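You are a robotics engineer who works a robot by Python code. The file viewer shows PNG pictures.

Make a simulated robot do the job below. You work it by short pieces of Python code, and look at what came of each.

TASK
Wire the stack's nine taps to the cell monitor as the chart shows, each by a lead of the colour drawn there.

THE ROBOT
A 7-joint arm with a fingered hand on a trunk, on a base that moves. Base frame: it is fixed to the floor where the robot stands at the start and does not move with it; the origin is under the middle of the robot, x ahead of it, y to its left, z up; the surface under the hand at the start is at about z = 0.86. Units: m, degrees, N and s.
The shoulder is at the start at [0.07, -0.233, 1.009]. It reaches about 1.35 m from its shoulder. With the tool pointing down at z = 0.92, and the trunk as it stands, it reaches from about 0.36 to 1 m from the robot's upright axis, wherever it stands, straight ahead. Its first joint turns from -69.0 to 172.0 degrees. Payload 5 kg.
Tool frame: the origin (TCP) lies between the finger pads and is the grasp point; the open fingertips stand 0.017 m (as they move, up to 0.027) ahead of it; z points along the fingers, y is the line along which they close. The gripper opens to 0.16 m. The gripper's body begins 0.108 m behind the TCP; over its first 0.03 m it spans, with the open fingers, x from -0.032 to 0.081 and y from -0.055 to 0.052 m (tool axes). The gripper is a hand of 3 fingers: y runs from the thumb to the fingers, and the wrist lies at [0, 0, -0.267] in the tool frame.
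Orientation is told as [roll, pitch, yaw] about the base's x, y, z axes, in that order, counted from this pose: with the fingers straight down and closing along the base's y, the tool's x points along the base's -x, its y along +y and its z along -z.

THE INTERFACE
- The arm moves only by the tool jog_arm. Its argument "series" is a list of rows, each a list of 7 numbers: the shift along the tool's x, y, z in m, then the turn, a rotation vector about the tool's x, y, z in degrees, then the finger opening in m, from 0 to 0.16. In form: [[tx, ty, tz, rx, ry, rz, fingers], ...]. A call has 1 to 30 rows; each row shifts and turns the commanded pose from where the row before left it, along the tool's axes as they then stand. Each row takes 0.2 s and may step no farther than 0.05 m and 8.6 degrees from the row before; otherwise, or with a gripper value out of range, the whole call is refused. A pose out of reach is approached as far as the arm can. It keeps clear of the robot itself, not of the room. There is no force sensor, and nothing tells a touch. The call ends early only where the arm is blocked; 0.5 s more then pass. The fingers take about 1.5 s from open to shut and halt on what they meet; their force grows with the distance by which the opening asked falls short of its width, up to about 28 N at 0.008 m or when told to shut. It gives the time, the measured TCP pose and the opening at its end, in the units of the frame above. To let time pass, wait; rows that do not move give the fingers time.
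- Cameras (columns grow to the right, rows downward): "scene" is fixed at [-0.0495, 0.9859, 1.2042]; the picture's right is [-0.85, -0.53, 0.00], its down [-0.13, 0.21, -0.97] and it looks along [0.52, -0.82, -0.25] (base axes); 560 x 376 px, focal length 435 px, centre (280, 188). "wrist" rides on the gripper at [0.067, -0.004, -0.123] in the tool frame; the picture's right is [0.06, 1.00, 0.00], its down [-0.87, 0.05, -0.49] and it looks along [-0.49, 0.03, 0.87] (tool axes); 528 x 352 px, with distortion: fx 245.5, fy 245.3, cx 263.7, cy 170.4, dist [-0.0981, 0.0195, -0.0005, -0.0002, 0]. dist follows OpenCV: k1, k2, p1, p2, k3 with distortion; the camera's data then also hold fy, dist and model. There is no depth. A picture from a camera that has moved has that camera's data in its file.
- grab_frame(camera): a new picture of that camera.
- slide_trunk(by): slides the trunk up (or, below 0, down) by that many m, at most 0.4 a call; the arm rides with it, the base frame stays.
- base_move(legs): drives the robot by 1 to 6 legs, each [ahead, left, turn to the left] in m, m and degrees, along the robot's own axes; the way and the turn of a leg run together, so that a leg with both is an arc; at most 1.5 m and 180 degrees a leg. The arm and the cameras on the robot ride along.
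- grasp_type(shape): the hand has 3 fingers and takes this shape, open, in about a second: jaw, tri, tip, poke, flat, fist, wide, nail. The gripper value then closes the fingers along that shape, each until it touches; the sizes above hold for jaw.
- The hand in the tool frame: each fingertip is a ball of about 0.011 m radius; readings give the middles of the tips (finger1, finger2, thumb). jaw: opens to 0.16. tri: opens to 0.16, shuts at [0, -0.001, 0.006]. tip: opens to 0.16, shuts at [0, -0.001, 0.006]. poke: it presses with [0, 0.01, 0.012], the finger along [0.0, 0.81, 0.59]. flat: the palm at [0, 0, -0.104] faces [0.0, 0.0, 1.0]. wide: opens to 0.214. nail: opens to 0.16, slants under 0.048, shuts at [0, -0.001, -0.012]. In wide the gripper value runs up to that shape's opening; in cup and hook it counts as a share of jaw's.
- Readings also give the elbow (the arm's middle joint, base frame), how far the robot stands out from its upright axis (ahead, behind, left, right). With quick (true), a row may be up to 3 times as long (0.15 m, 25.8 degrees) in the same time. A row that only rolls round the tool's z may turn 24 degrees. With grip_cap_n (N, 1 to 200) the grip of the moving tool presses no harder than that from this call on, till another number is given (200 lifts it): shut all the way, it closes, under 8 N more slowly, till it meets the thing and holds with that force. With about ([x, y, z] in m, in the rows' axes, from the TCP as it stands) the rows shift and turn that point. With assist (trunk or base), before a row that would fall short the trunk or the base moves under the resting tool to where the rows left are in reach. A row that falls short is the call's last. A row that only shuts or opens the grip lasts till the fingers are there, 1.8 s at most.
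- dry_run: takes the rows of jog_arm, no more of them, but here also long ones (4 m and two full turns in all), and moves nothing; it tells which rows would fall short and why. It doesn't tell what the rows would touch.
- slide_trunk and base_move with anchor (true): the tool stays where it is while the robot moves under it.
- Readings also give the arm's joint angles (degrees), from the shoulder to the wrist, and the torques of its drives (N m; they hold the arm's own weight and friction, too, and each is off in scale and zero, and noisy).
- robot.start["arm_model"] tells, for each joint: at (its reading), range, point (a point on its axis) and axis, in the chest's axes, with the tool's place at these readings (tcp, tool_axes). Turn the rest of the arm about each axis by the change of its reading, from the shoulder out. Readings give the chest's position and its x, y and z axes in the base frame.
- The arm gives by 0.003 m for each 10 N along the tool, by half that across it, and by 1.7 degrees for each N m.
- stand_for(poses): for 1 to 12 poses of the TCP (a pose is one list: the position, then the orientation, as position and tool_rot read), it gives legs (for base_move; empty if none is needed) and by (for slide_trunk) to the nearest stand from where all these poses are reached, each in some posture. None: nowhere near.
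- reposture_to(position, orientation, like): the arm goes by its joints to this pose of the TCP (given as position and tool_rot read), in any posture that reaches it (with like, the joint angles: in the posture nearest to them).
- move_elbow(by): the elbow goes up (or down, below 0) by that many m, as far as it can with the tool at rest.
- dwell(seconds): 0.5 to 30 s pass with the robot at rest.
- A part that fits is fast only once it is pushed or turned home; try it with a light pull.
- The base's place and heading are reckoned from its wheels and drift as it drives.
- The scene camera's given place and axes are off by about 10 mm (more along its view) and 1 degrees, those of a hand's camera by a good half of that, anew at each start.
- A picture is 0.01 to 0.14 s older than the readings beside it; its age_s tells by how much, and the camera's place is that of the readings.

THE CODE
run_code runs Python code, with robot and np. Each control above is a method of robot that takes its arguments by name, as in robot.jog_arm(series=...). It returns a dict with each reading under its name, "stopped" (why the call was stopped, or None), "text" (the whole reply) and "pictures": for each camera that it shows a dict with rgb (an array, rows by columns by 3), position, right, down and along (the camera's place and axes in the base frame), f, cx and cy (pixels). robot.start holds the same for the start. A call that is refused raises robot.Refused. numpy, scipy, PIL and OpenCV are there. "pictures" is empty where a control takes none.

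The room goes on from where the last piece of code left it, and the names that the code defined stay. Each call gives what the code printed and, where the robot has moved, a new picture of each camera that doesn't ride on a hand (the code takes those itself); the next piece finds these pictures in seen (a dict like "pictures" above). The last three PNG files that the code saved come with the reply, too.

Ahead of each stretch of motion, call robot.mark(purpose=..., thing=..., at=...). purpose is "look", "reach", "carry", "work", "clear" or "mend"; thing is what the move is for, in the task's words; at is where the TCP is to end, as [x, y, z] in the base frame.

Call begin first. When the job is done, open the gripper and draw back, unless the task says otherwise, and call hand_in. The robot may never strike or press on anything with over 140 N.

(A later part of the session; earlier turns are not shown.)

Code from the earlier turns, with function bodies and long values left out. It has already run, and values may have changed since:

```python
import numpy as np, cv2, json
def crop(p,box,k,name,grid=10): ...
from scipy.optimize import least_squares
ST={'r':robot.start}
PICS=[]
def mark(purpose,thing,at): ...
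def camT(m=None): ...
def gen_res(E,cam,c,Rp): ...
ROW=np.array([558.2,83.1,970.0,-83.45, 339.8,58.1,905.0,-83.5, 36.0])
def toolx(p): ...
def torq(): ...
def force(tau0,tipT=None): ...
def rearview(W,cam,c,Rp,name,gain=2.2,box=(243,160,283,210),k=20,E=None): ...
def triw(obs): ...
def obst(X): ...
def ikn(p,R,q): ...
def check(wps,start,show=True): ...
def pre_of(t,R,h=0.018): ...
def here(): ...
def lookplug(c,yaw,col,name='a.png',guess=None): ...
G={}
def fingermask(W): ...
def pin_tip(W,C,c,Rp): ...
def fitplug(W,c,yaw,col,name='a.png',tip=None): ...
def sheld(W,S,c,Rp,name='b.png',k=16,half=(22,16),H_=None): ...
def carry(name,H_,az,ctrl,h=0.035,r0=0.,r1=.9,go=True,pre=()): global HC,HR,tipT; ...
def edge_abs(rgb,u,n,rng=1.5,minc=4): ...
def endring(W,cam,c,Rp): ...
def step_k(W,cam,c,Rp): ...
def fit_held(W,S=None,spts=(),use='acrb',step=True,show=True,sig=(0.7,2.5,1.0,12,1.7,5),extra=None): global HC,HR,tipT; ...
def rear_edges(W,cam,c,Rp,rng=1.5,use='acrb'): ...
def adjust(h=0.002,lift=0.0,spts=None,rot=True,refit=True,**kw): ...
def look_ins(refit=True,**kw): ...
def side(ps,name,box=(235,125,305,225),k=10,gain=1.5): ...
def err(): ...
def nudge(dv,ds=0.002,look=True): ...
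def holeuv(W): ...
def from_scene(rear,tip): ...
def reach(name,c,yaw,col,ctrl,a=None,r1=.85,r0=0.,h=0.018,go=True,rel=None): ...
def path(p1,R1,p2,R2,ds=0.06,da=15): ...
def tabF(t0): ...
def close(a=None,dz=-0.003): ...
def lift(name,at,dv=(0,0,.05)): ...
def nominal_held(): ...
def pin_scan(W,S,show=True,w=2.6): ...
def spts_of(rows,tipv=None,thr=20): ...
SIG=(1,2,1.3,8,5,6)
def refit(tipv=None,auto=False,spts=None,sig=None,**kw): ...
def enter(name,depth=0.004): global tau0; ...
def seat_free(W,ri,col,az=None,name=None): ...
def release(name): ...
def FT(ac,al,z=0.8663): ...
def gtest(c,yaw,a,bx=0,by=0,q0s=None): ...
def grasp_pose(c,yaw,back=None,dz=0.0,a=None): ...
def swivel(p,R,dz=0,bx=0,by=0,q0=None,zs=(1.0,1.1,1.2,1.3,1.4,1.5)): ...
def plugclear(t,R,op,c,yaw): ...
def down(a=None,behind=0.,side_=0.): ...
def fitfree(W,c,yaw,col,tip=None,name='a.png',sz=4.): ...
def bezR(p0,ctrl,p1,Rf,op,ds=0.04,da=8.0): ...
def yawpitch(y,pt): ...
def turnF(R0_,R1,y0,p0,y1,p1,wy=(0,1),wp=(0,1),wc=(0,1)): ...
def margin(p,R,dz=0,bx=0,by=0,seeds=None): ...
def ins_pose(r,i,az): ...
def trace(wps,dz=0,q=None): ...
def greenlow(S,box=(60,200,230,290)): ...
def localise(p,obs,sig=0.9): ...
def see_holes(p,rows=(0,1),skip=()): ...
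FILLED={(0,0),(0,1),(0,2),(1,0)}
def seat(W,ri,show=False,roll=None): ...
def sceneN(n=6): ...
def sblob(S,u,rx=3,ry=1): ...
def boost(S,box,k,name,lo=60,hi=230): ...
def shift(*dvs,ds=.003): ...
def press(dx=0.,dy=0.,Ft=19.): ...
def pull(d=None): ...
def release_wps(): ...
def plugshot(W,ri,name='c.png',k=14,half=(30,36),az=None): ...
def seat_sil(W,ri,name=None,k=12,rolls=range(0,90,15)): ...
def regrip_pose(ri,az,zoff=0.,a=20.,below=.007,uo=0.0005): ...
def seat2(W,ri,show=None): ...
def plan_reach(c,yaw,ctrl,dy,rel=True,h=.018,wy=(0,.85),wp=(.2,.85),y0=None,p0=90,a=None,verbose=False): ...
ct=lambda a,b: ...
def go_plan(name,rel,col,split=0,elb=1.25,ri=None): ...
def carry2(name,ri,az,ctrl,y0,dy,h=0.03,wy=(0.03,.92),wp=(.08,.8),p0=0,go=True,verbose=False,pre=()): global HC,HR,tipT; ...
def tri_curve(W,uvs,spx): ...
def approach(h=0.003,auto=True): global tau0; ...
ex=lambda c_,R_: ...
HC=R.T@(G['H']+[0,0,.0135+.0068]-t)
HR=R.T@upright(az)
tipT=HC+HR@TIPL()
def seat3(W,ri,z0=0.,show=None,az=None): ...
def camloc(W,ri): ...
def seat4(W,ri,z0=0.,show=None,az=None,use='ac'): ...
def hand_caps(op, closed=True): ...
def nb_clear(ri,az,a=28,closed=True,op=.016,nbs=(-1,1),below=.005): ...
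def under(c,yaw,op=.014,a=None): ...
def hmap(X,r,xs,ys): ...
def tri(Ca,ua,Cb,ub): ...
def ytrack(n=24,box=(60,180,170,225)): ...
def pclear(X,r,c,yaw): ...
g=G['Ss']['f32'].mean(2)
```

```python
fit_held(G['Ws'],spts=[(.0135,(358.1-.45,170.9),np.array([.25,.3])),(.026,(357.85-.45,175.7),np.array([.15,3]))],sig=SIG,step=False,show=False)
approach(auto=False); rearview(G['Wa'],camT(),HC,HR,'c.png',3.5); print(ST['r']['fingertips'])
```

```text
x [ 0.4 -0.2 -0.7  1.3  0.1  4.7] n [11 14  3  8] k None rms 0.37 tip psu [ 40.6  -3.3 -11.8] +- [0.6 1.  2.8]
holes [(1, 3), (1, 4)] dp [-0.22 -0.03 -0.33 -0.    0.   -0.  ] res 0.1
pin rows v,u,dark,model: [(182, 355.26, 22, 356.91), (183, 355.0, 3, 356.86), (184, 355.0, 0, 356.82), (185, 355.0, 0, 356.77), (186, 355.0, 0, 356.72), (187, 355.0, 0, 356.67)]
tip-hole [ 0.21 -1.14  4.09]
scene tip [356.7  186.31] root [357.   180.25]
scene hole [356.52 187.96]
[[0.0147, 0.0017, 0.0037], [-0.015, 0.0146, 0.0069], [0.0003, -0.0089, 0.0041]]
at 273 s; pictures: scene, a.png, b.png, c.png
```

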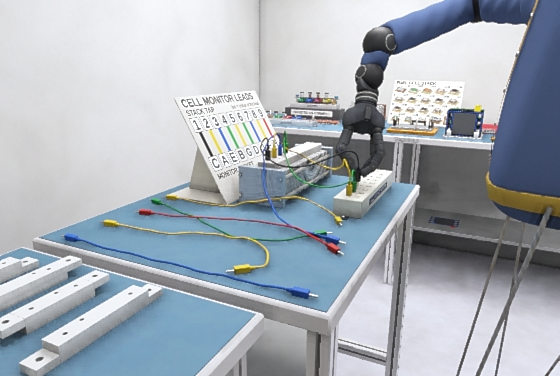

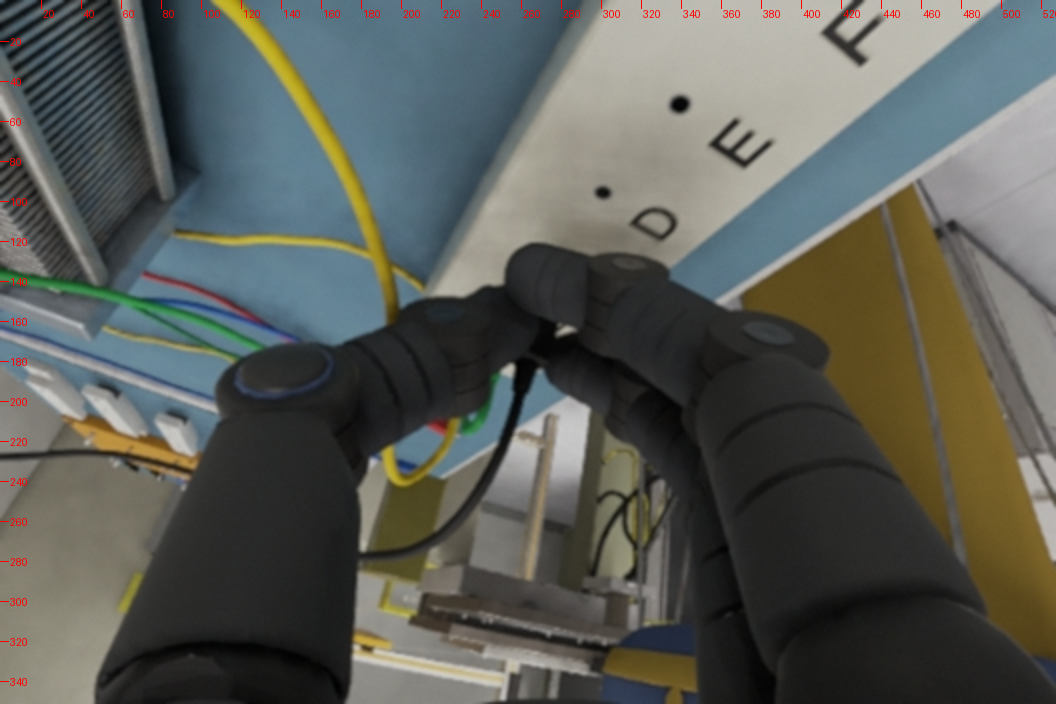

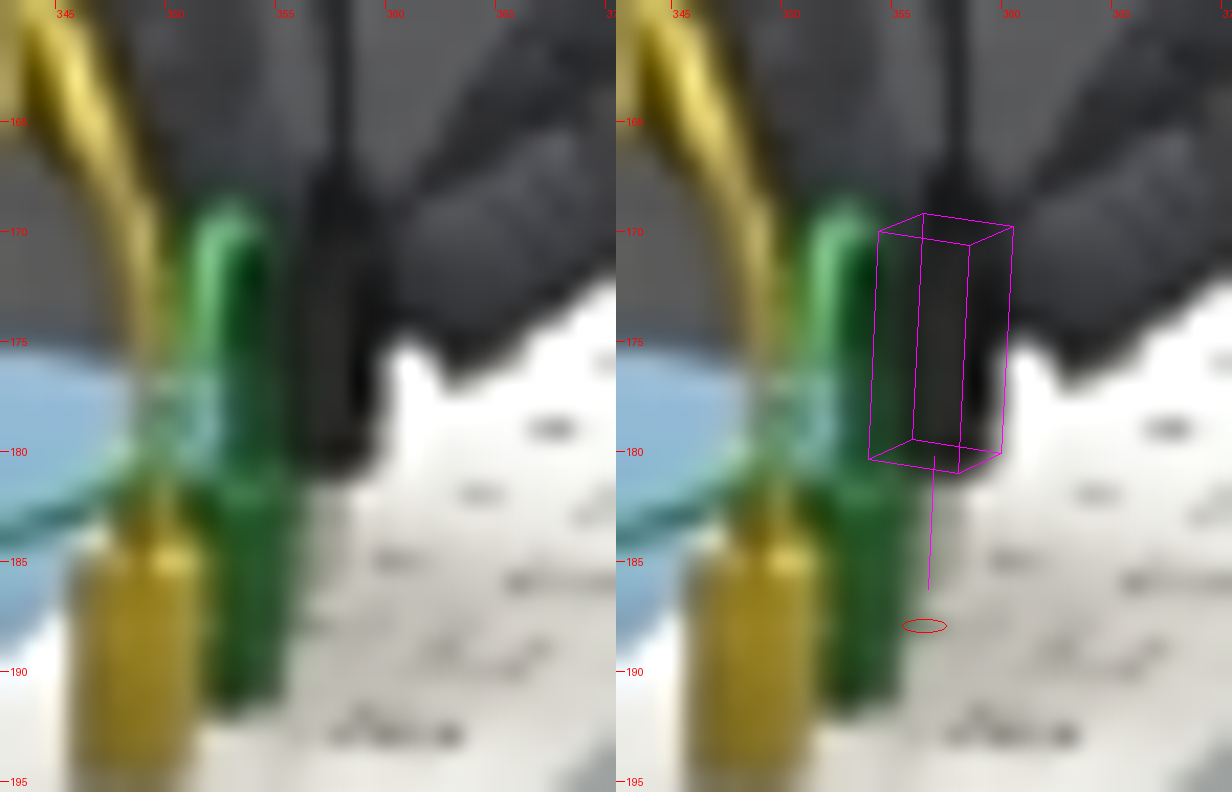

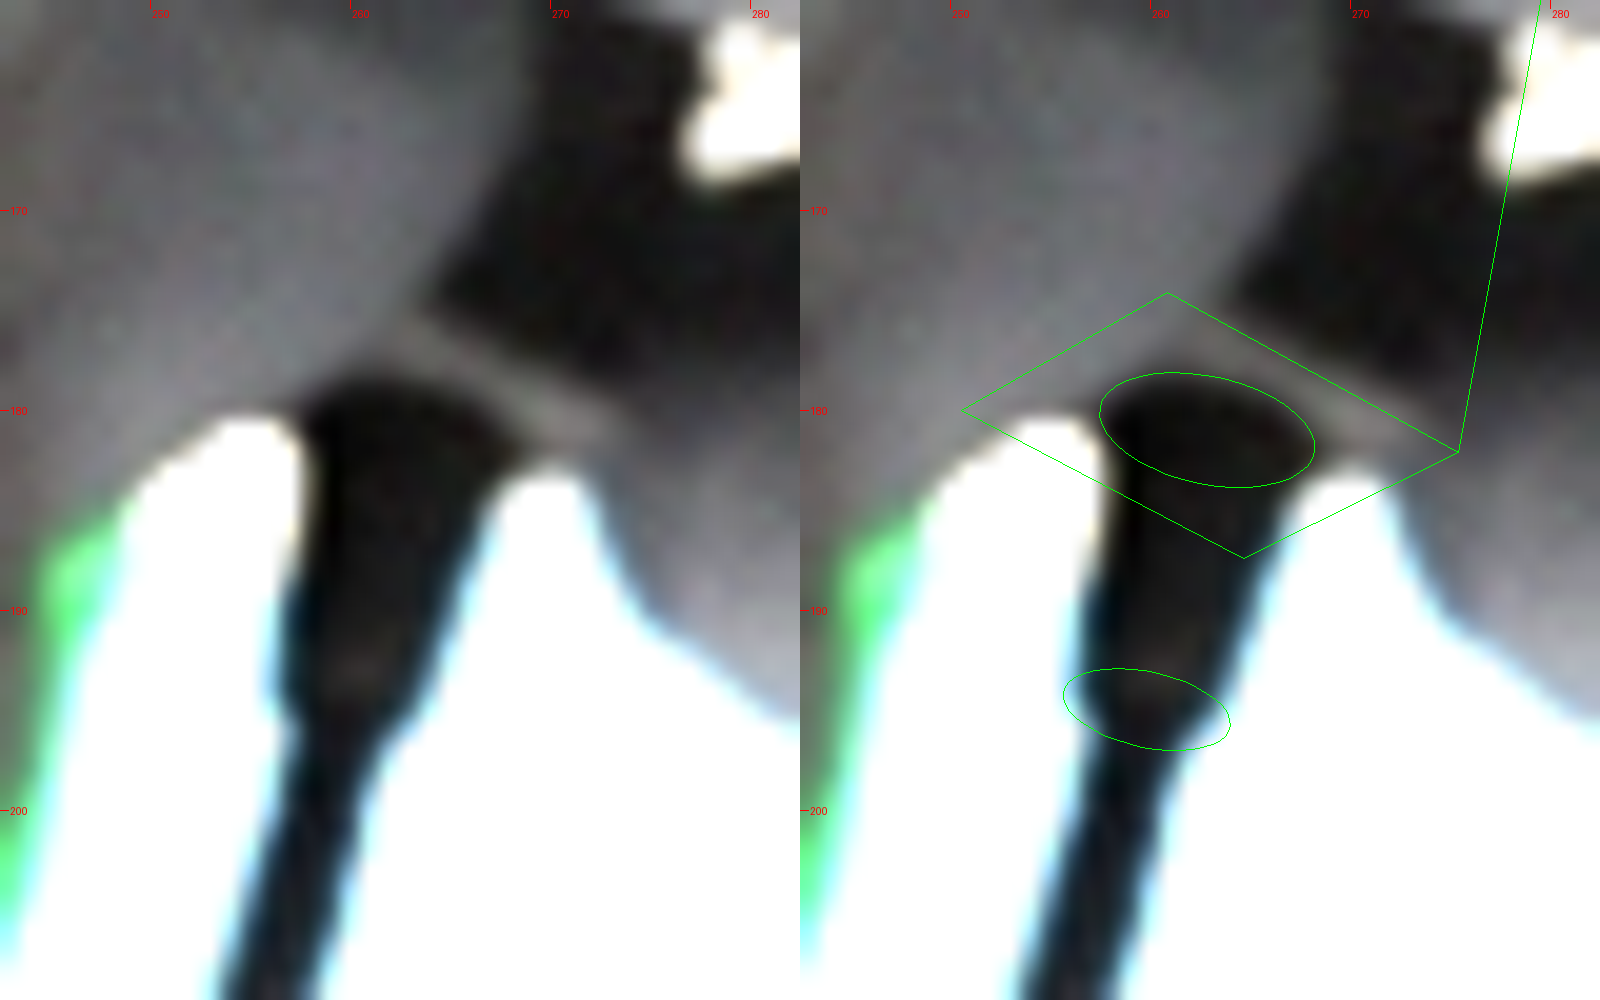

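```python
mark('work','black lead plug into socket C',G['H']-here()[1]@tipT-[0,0,.016]); tau0=torq()
W=shift([.5,.5,-2.0],[0,0,-5.0])
```

```text
holes [(1, 3), (1, 4)] dp [ 0.76  0.27 -0.05  0.01 -0.    0.02] res 0.4
tip-hole [ 1.56 -1.25 -3.92] F [-0.4  0.8  0. ] tips y [ 0.0017  0.0146 -0.0089]
scene tip [356.05 189.23] root [356.35 183.2 ]
scene hole [356.52 187.96]
at 274 s; pictures: scene, b.png, c.png
```

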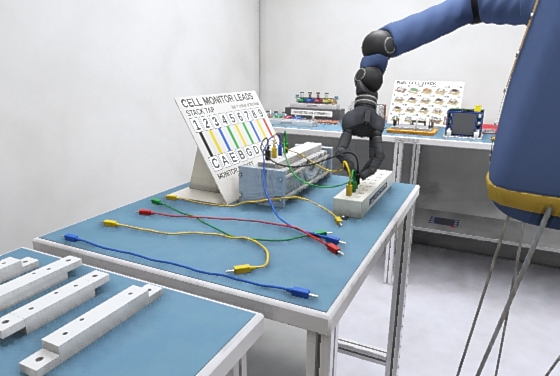

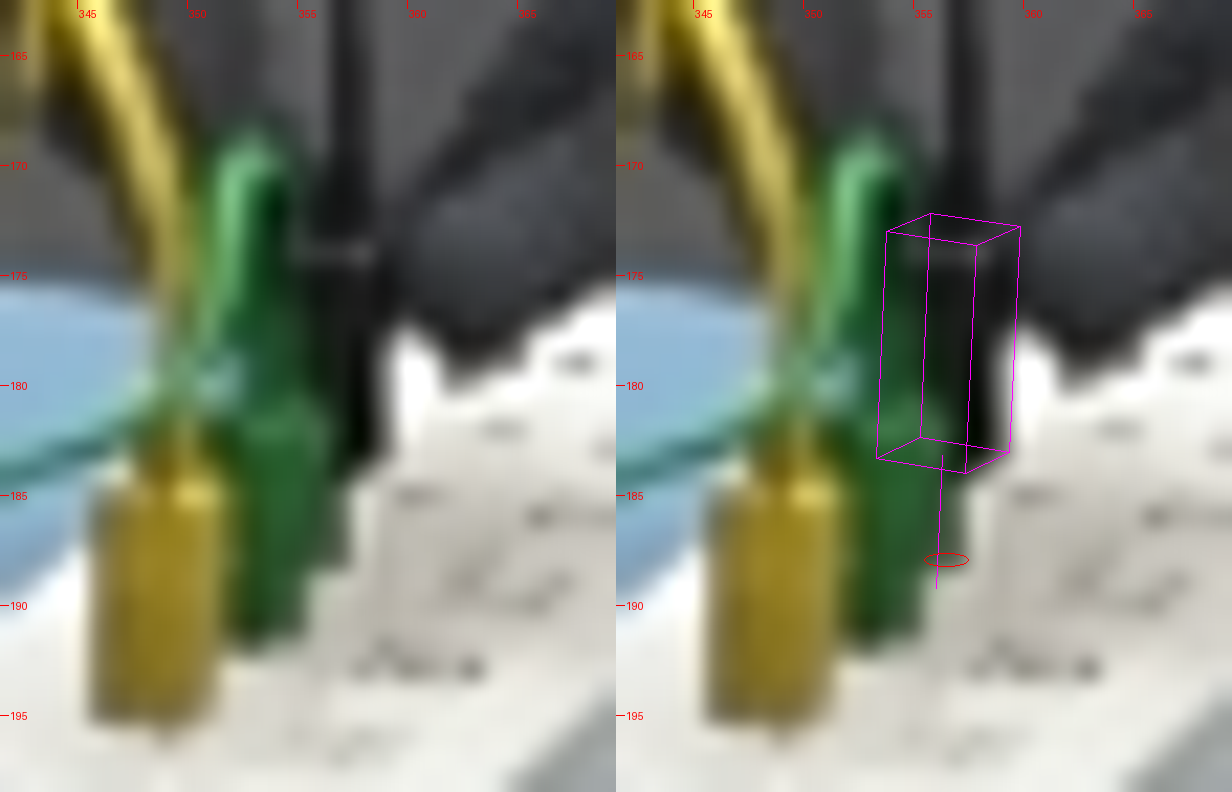

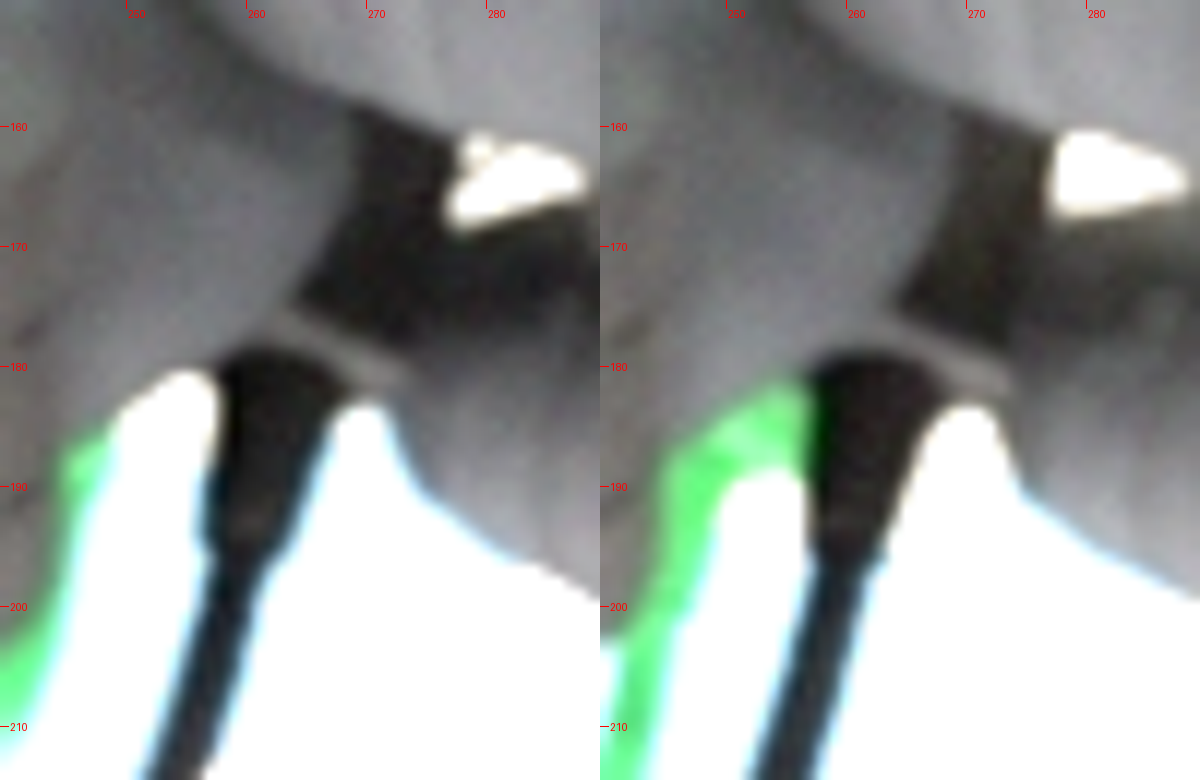

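```python
def topoff(W=None):
    W=W or PICS[-1]; C=camloc(W,G['ri']); t,R=toolx(W); cT=camT()
    x=np.zeros(3); d=(HC-HR[:,0]*.0135-cT[0]); d/=np.linalg.norm(d); e1=np.cross(d,HR[:,0]); e1/=np.linalg.norm(e1); e2=np.cross(e1,d)
    y=np.zeros(2)
    for rng in (3,2,1.5):
        E=rear_edges(W,cT,HC+(e1*y[0]+e2*y[1])/1e3,HR,rng,'ac'); y=least_squares(lambda y:gen_res(E,cT,HC+(e1*y[0]+e2*y[1])/1e3,HR),y,loss='soft_l1',f_scale=.3).x
    X=HC+(e1*y[0]+e2*y[1])/1e3-HR[:,0]*.0135; Xw=C[0]+C[1]@(cT[1].T@(X-cT[0])); o=(Xw-G['H'])*1e3-[0,0,27]
    print('top off xy, proud',o.round(2),'slip in picture',y.round(2)); return o
o=topoff(G['Wa'])
```

```text
dp [ 0.77  0.25 -0.    0.02 -0.    0.03] 2
top off xy, proud [ 1.82 -1.07 12.36] slip in picture [ 0.02 -0.28]
at 274 s; pictures: none, as the robot has not moved
```

```python
W=shift([-1.3,1.0,-2.5],[0,0,-8.5],ds=.0035); o=topoff(W)
```

```text
holes [(1, 3), (1, 4)] dp [ 0.25  0.58 -0.12  0.01 -0.    0.01] res 0.3
tip-hole [  0.36   0.65 -11.55] F [-0.9 -0.4  9. ] tips y [ 0.0004  0.0146 -0.0079]
scene tip [356.04 192.33] root [356.32 186.31]
scene hole [356.52 187.96]
dp [ 0.26  0.56 -0.06  0.01  0.    0.03] 2
top off xy, proud [0.05 0.68 5.26] slip in picture [ 0.64 -0.86]
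at 275 s; pictures: scene, b.png, c.png
```

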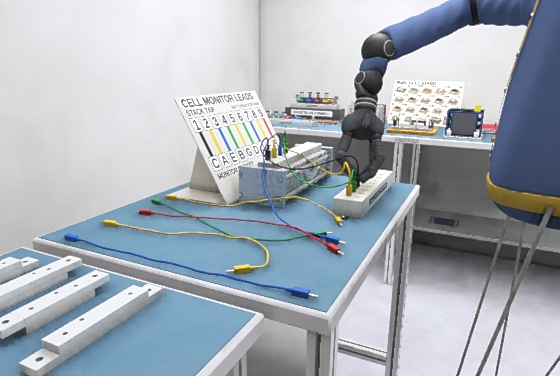

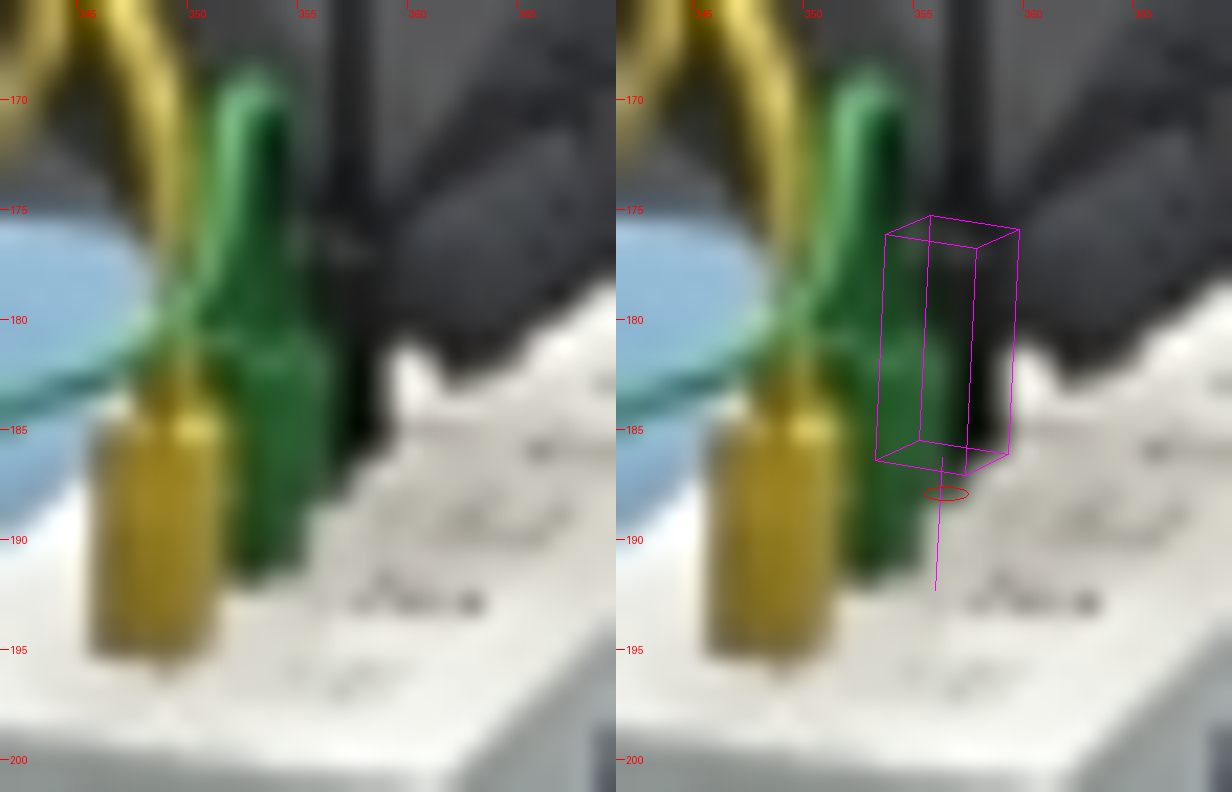

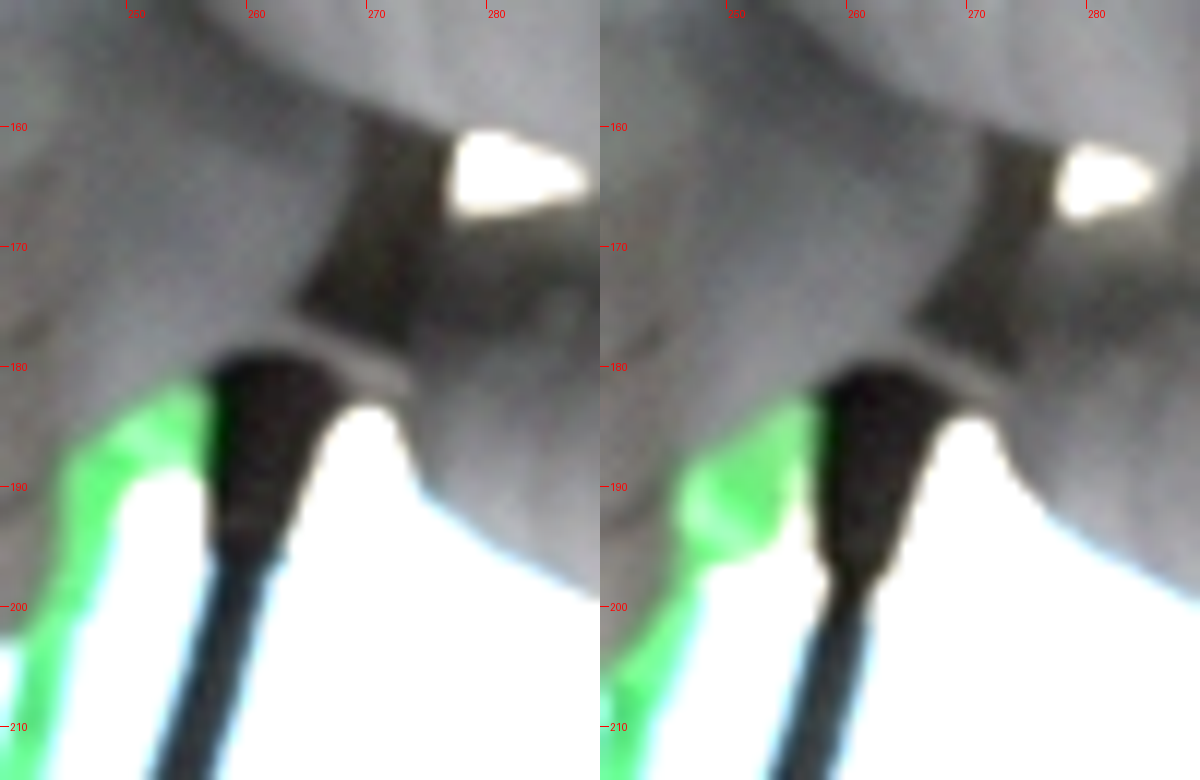

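```python
W=shift([0,0.2,-8.3],ds=.0045); o=topoff(W); print(seat4(W,G['ri'],0.5,'a.png',use='ac'))
```

```text
holes [(1, 4)] dp [ 0.54  0.64 -0.13  0.   -0.    0.  ] res 0.1
tip-hole [  0.49   0.75 -16.34] F [-1.1 -3.2 16.9] tips y [ 0.0004  0.0146 -0.0079]
scene tip [355.87 194.12] root [356.17 188.11]
scene hole [356.52 187.96]
dp [ 0.37  0.84 -0.57 -0.01 -0.   -0.03] 2
top off xy, proud [-0.27  1.    0.26] slip in picture [ 0.82 -1.18]
dp [ 0.37  0.84 -0.57 -0.01 -0.   -0.03] 2
[0.9  0.31]
at 275 s; pictures: scene, b.png, c.png, a.png
```

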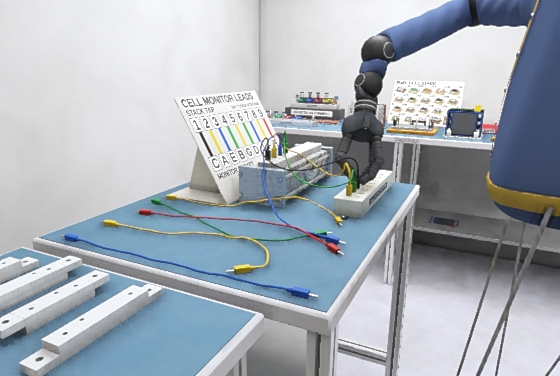

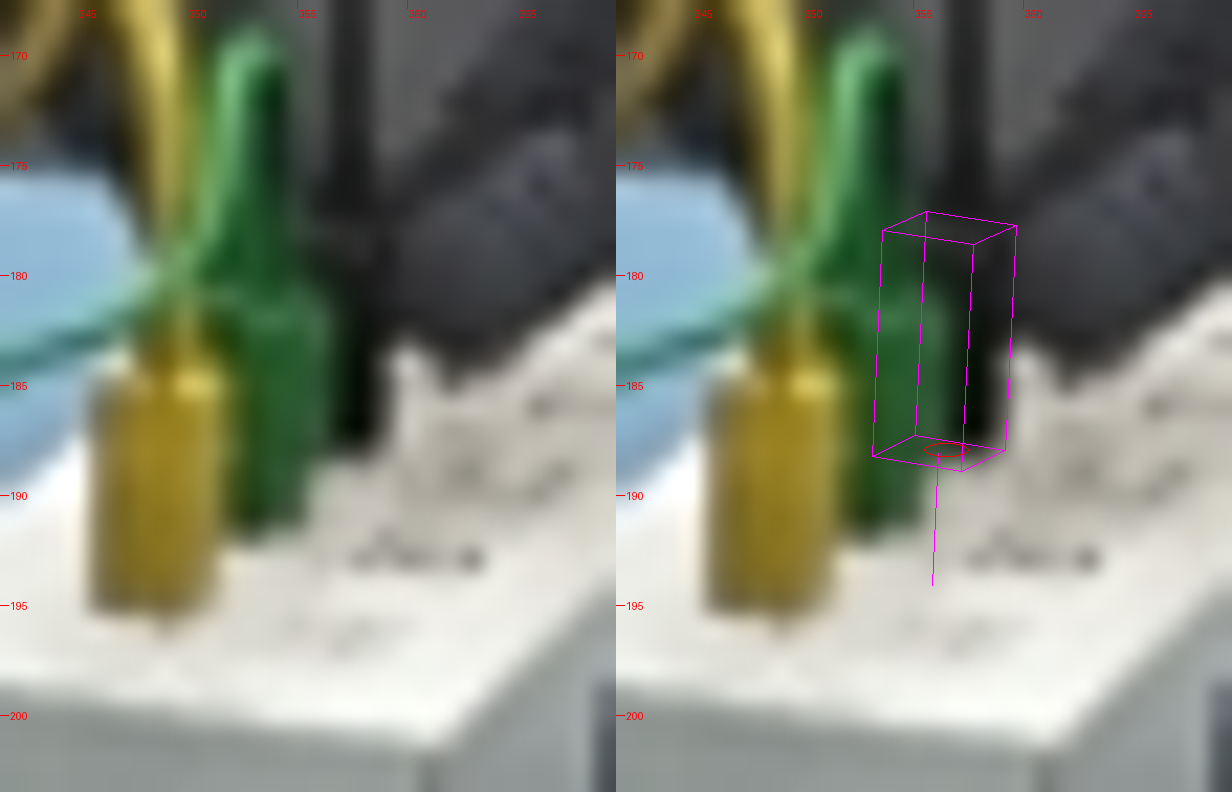

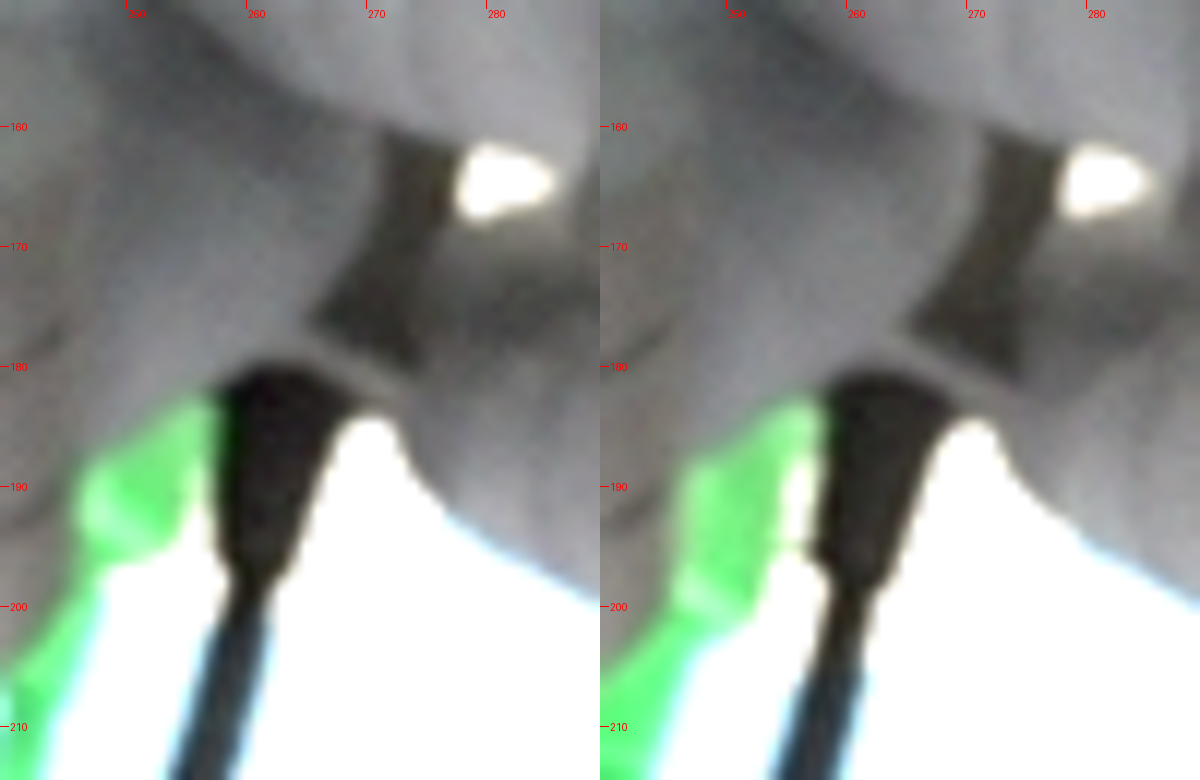

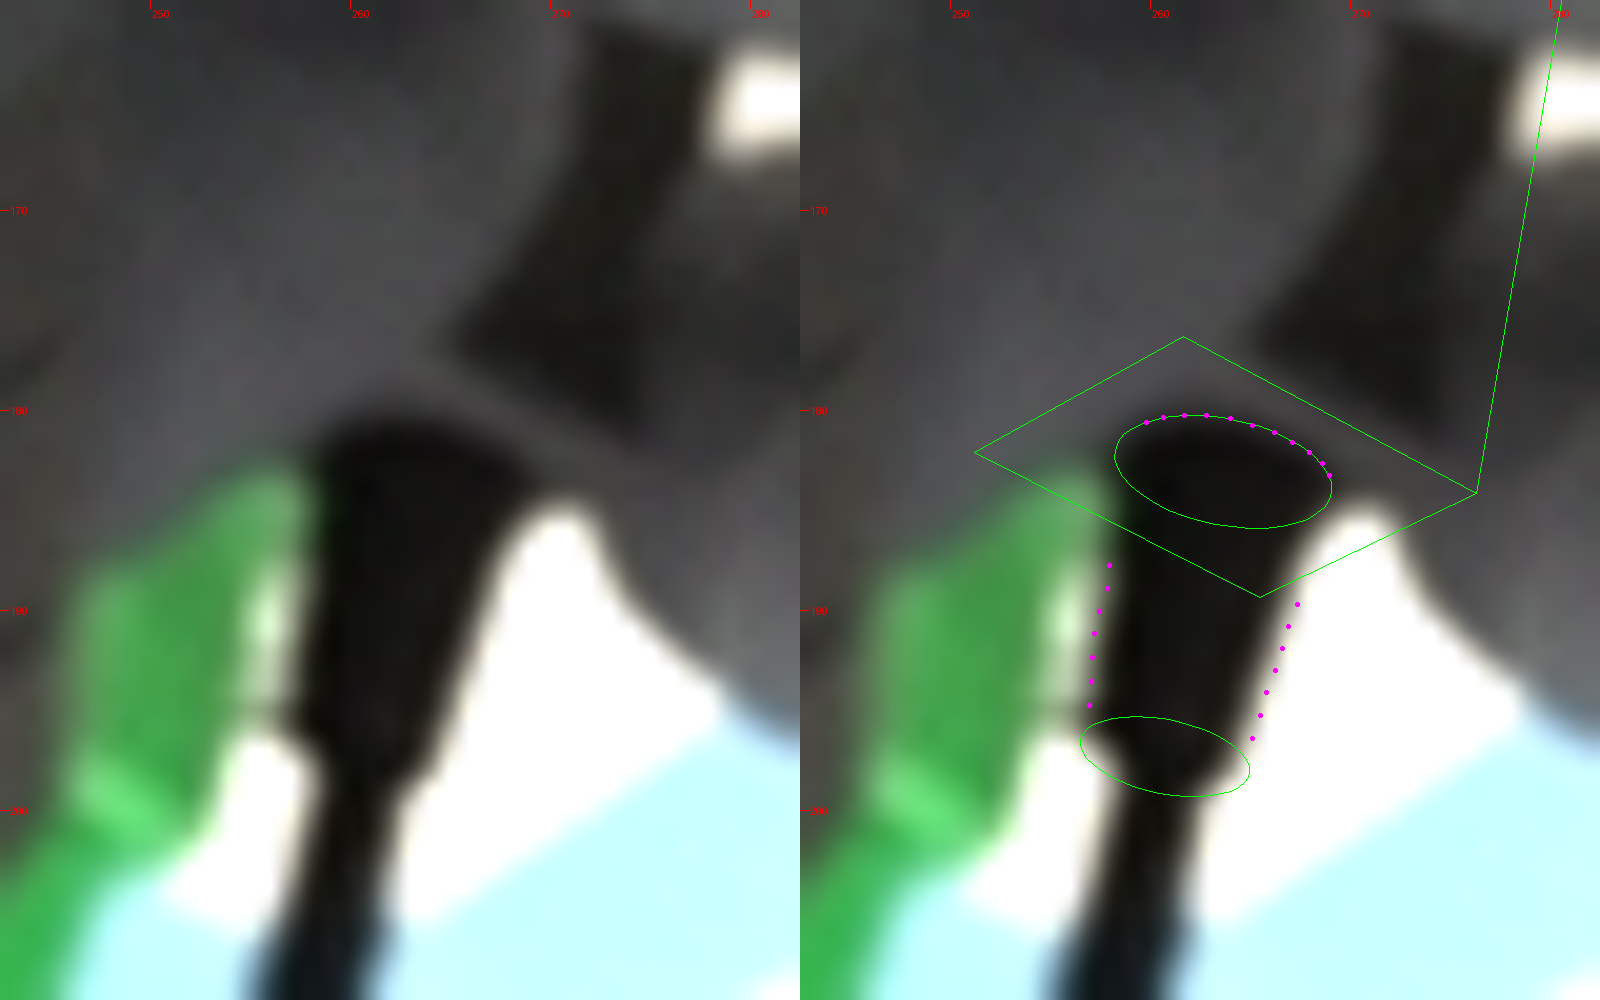

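```python
W=shift([0,-0.4,-1.3]); print(seat4(W,G['ri'],0.5,None,use='ac'))
F=force(tau0,tipT)[2]; W=nudge([0,0,(F+3.0)/2.7],ds=.004); print(seat4(W,G['ri'],0.5,None,use='ac'))
FILLED.add((1,2))
S=sceneN(6); crop(S,(140,130,380,290),6,'a.png',grid=10)
```

```text
holes [(1, 4)] dp [ 0.53  0.63 -0.13  0.   -0.    0.  ] res 0.1
tip-hole [  0.66   0.58 -16.62] F [-2.4 -1.  18.8] tips y [ 0.0004  0.0146 -0.0079]
scene tip [355.83 194.2 ] root [356.13 188.19]
scene hole [356.52 187.96]
dp [ 0.39  0.81 -0.53 -0.02 -0.   -0.03] 2
[0.6  0.27]
holes [(1, 4)] dp [-0.44  1.82  0.94 -0.    0.   -0.  ] res 0.1
tip-hole [ -0.14   0.51 -16.58] F [ 0.6 -0.7 -0.1] tips y [ 0.0004  0.0146 -0.0079]
scene tip [356.13 194.23] root [356.42 188.23]
scene hole [356.52 187.96]
dp [-0.12  1.58  1.5  -0.01  0.   -0.02] 2
[ 0.5  -0.17]
at 277 s; pictures: scene, b.png, c.png, a.png
```

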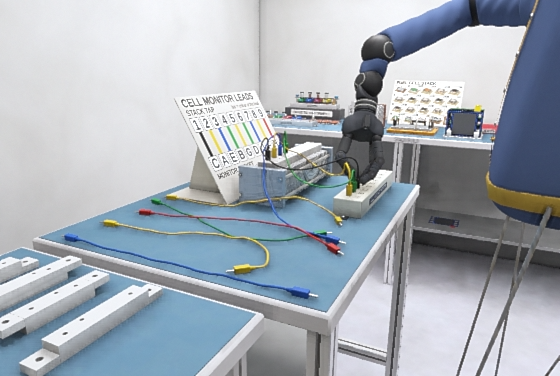

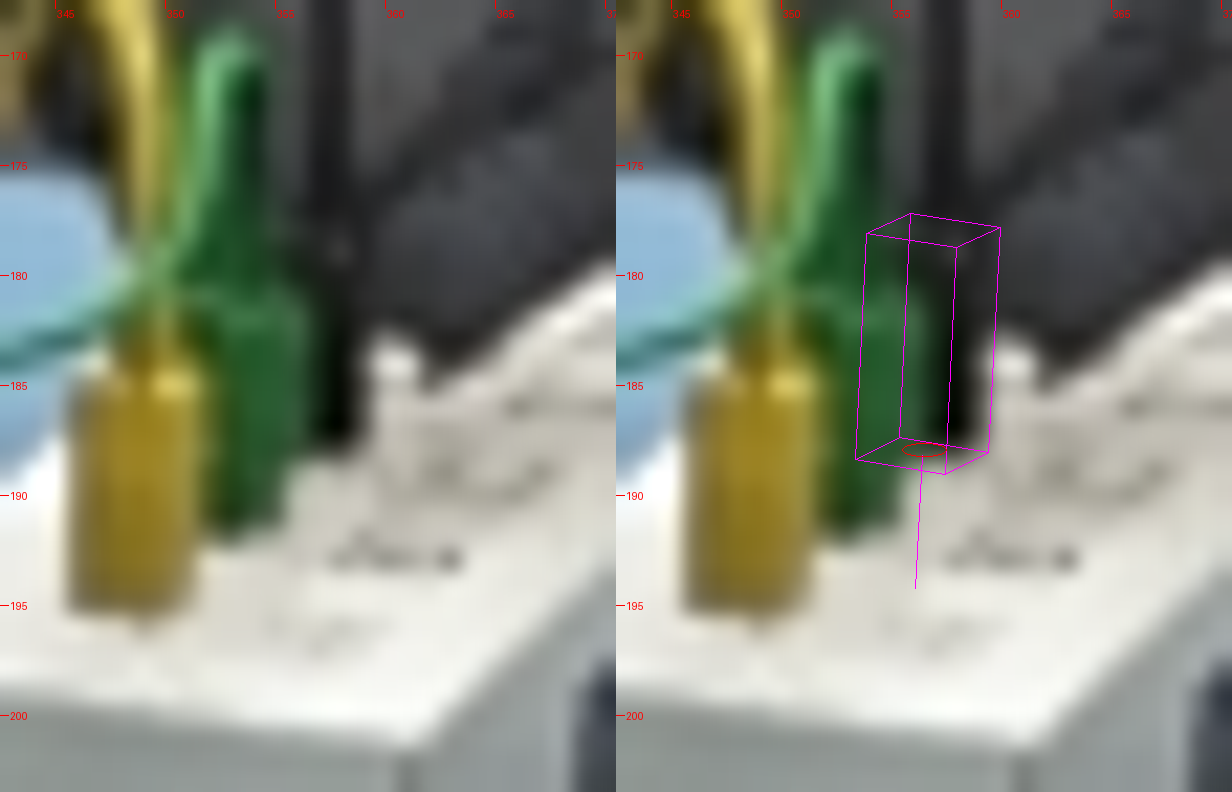

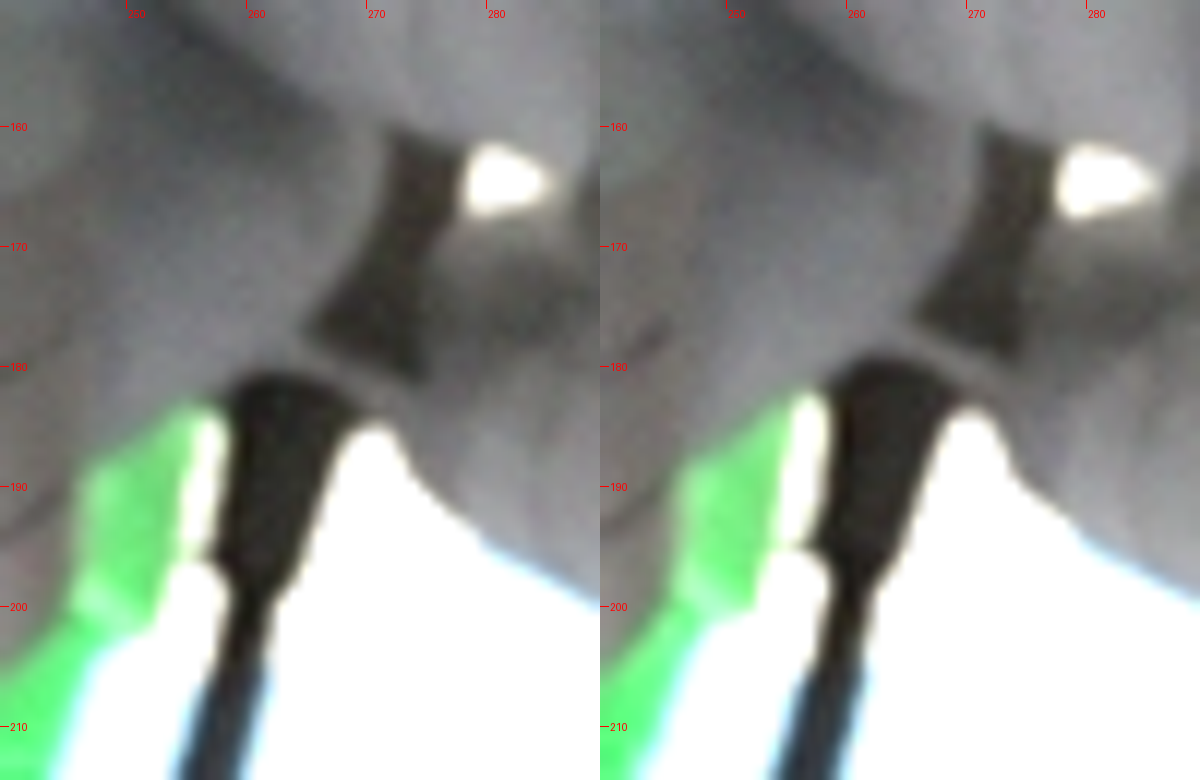

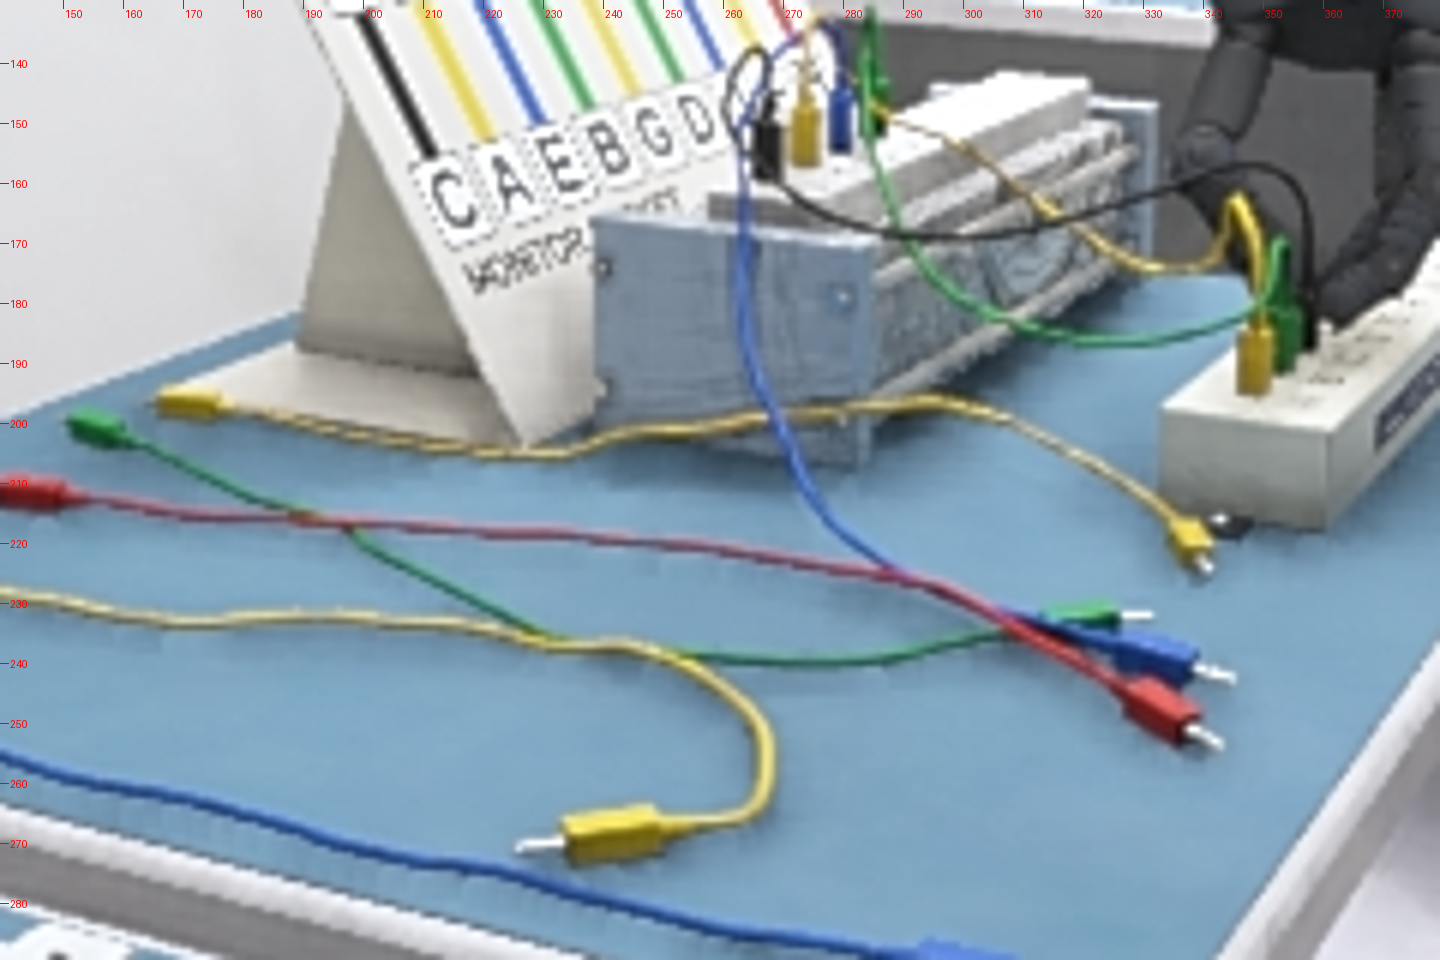

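```python
W=nudge([0,0,1.6],ds=.004); print(seat4(W,G['ri'],0.5,None,use='ac'))
S=sceneN(6); crop(S,(90,185,190,235),14,'a.png',grid=5)
```

```text
holes [(1, 3), (1, 4)] dp [-0.77  0.5   0.14  0.    0.    0.01] res 0.4
tip-hole [ -0.21   1.12 -15.59] F [ 2.  -2.4 -5.5] tips y [ 0.      0.0146 -0.0079]
scene tip [356.08 193.92] root [356.39 187.92]
scene hole [356.52 187.96]
dp [-0.57  0.32  0.59  0.01  0.    0.03] 2
[1.42 0.15]
at 277 s; pictures: scene, b.png, c.png, a.png
```

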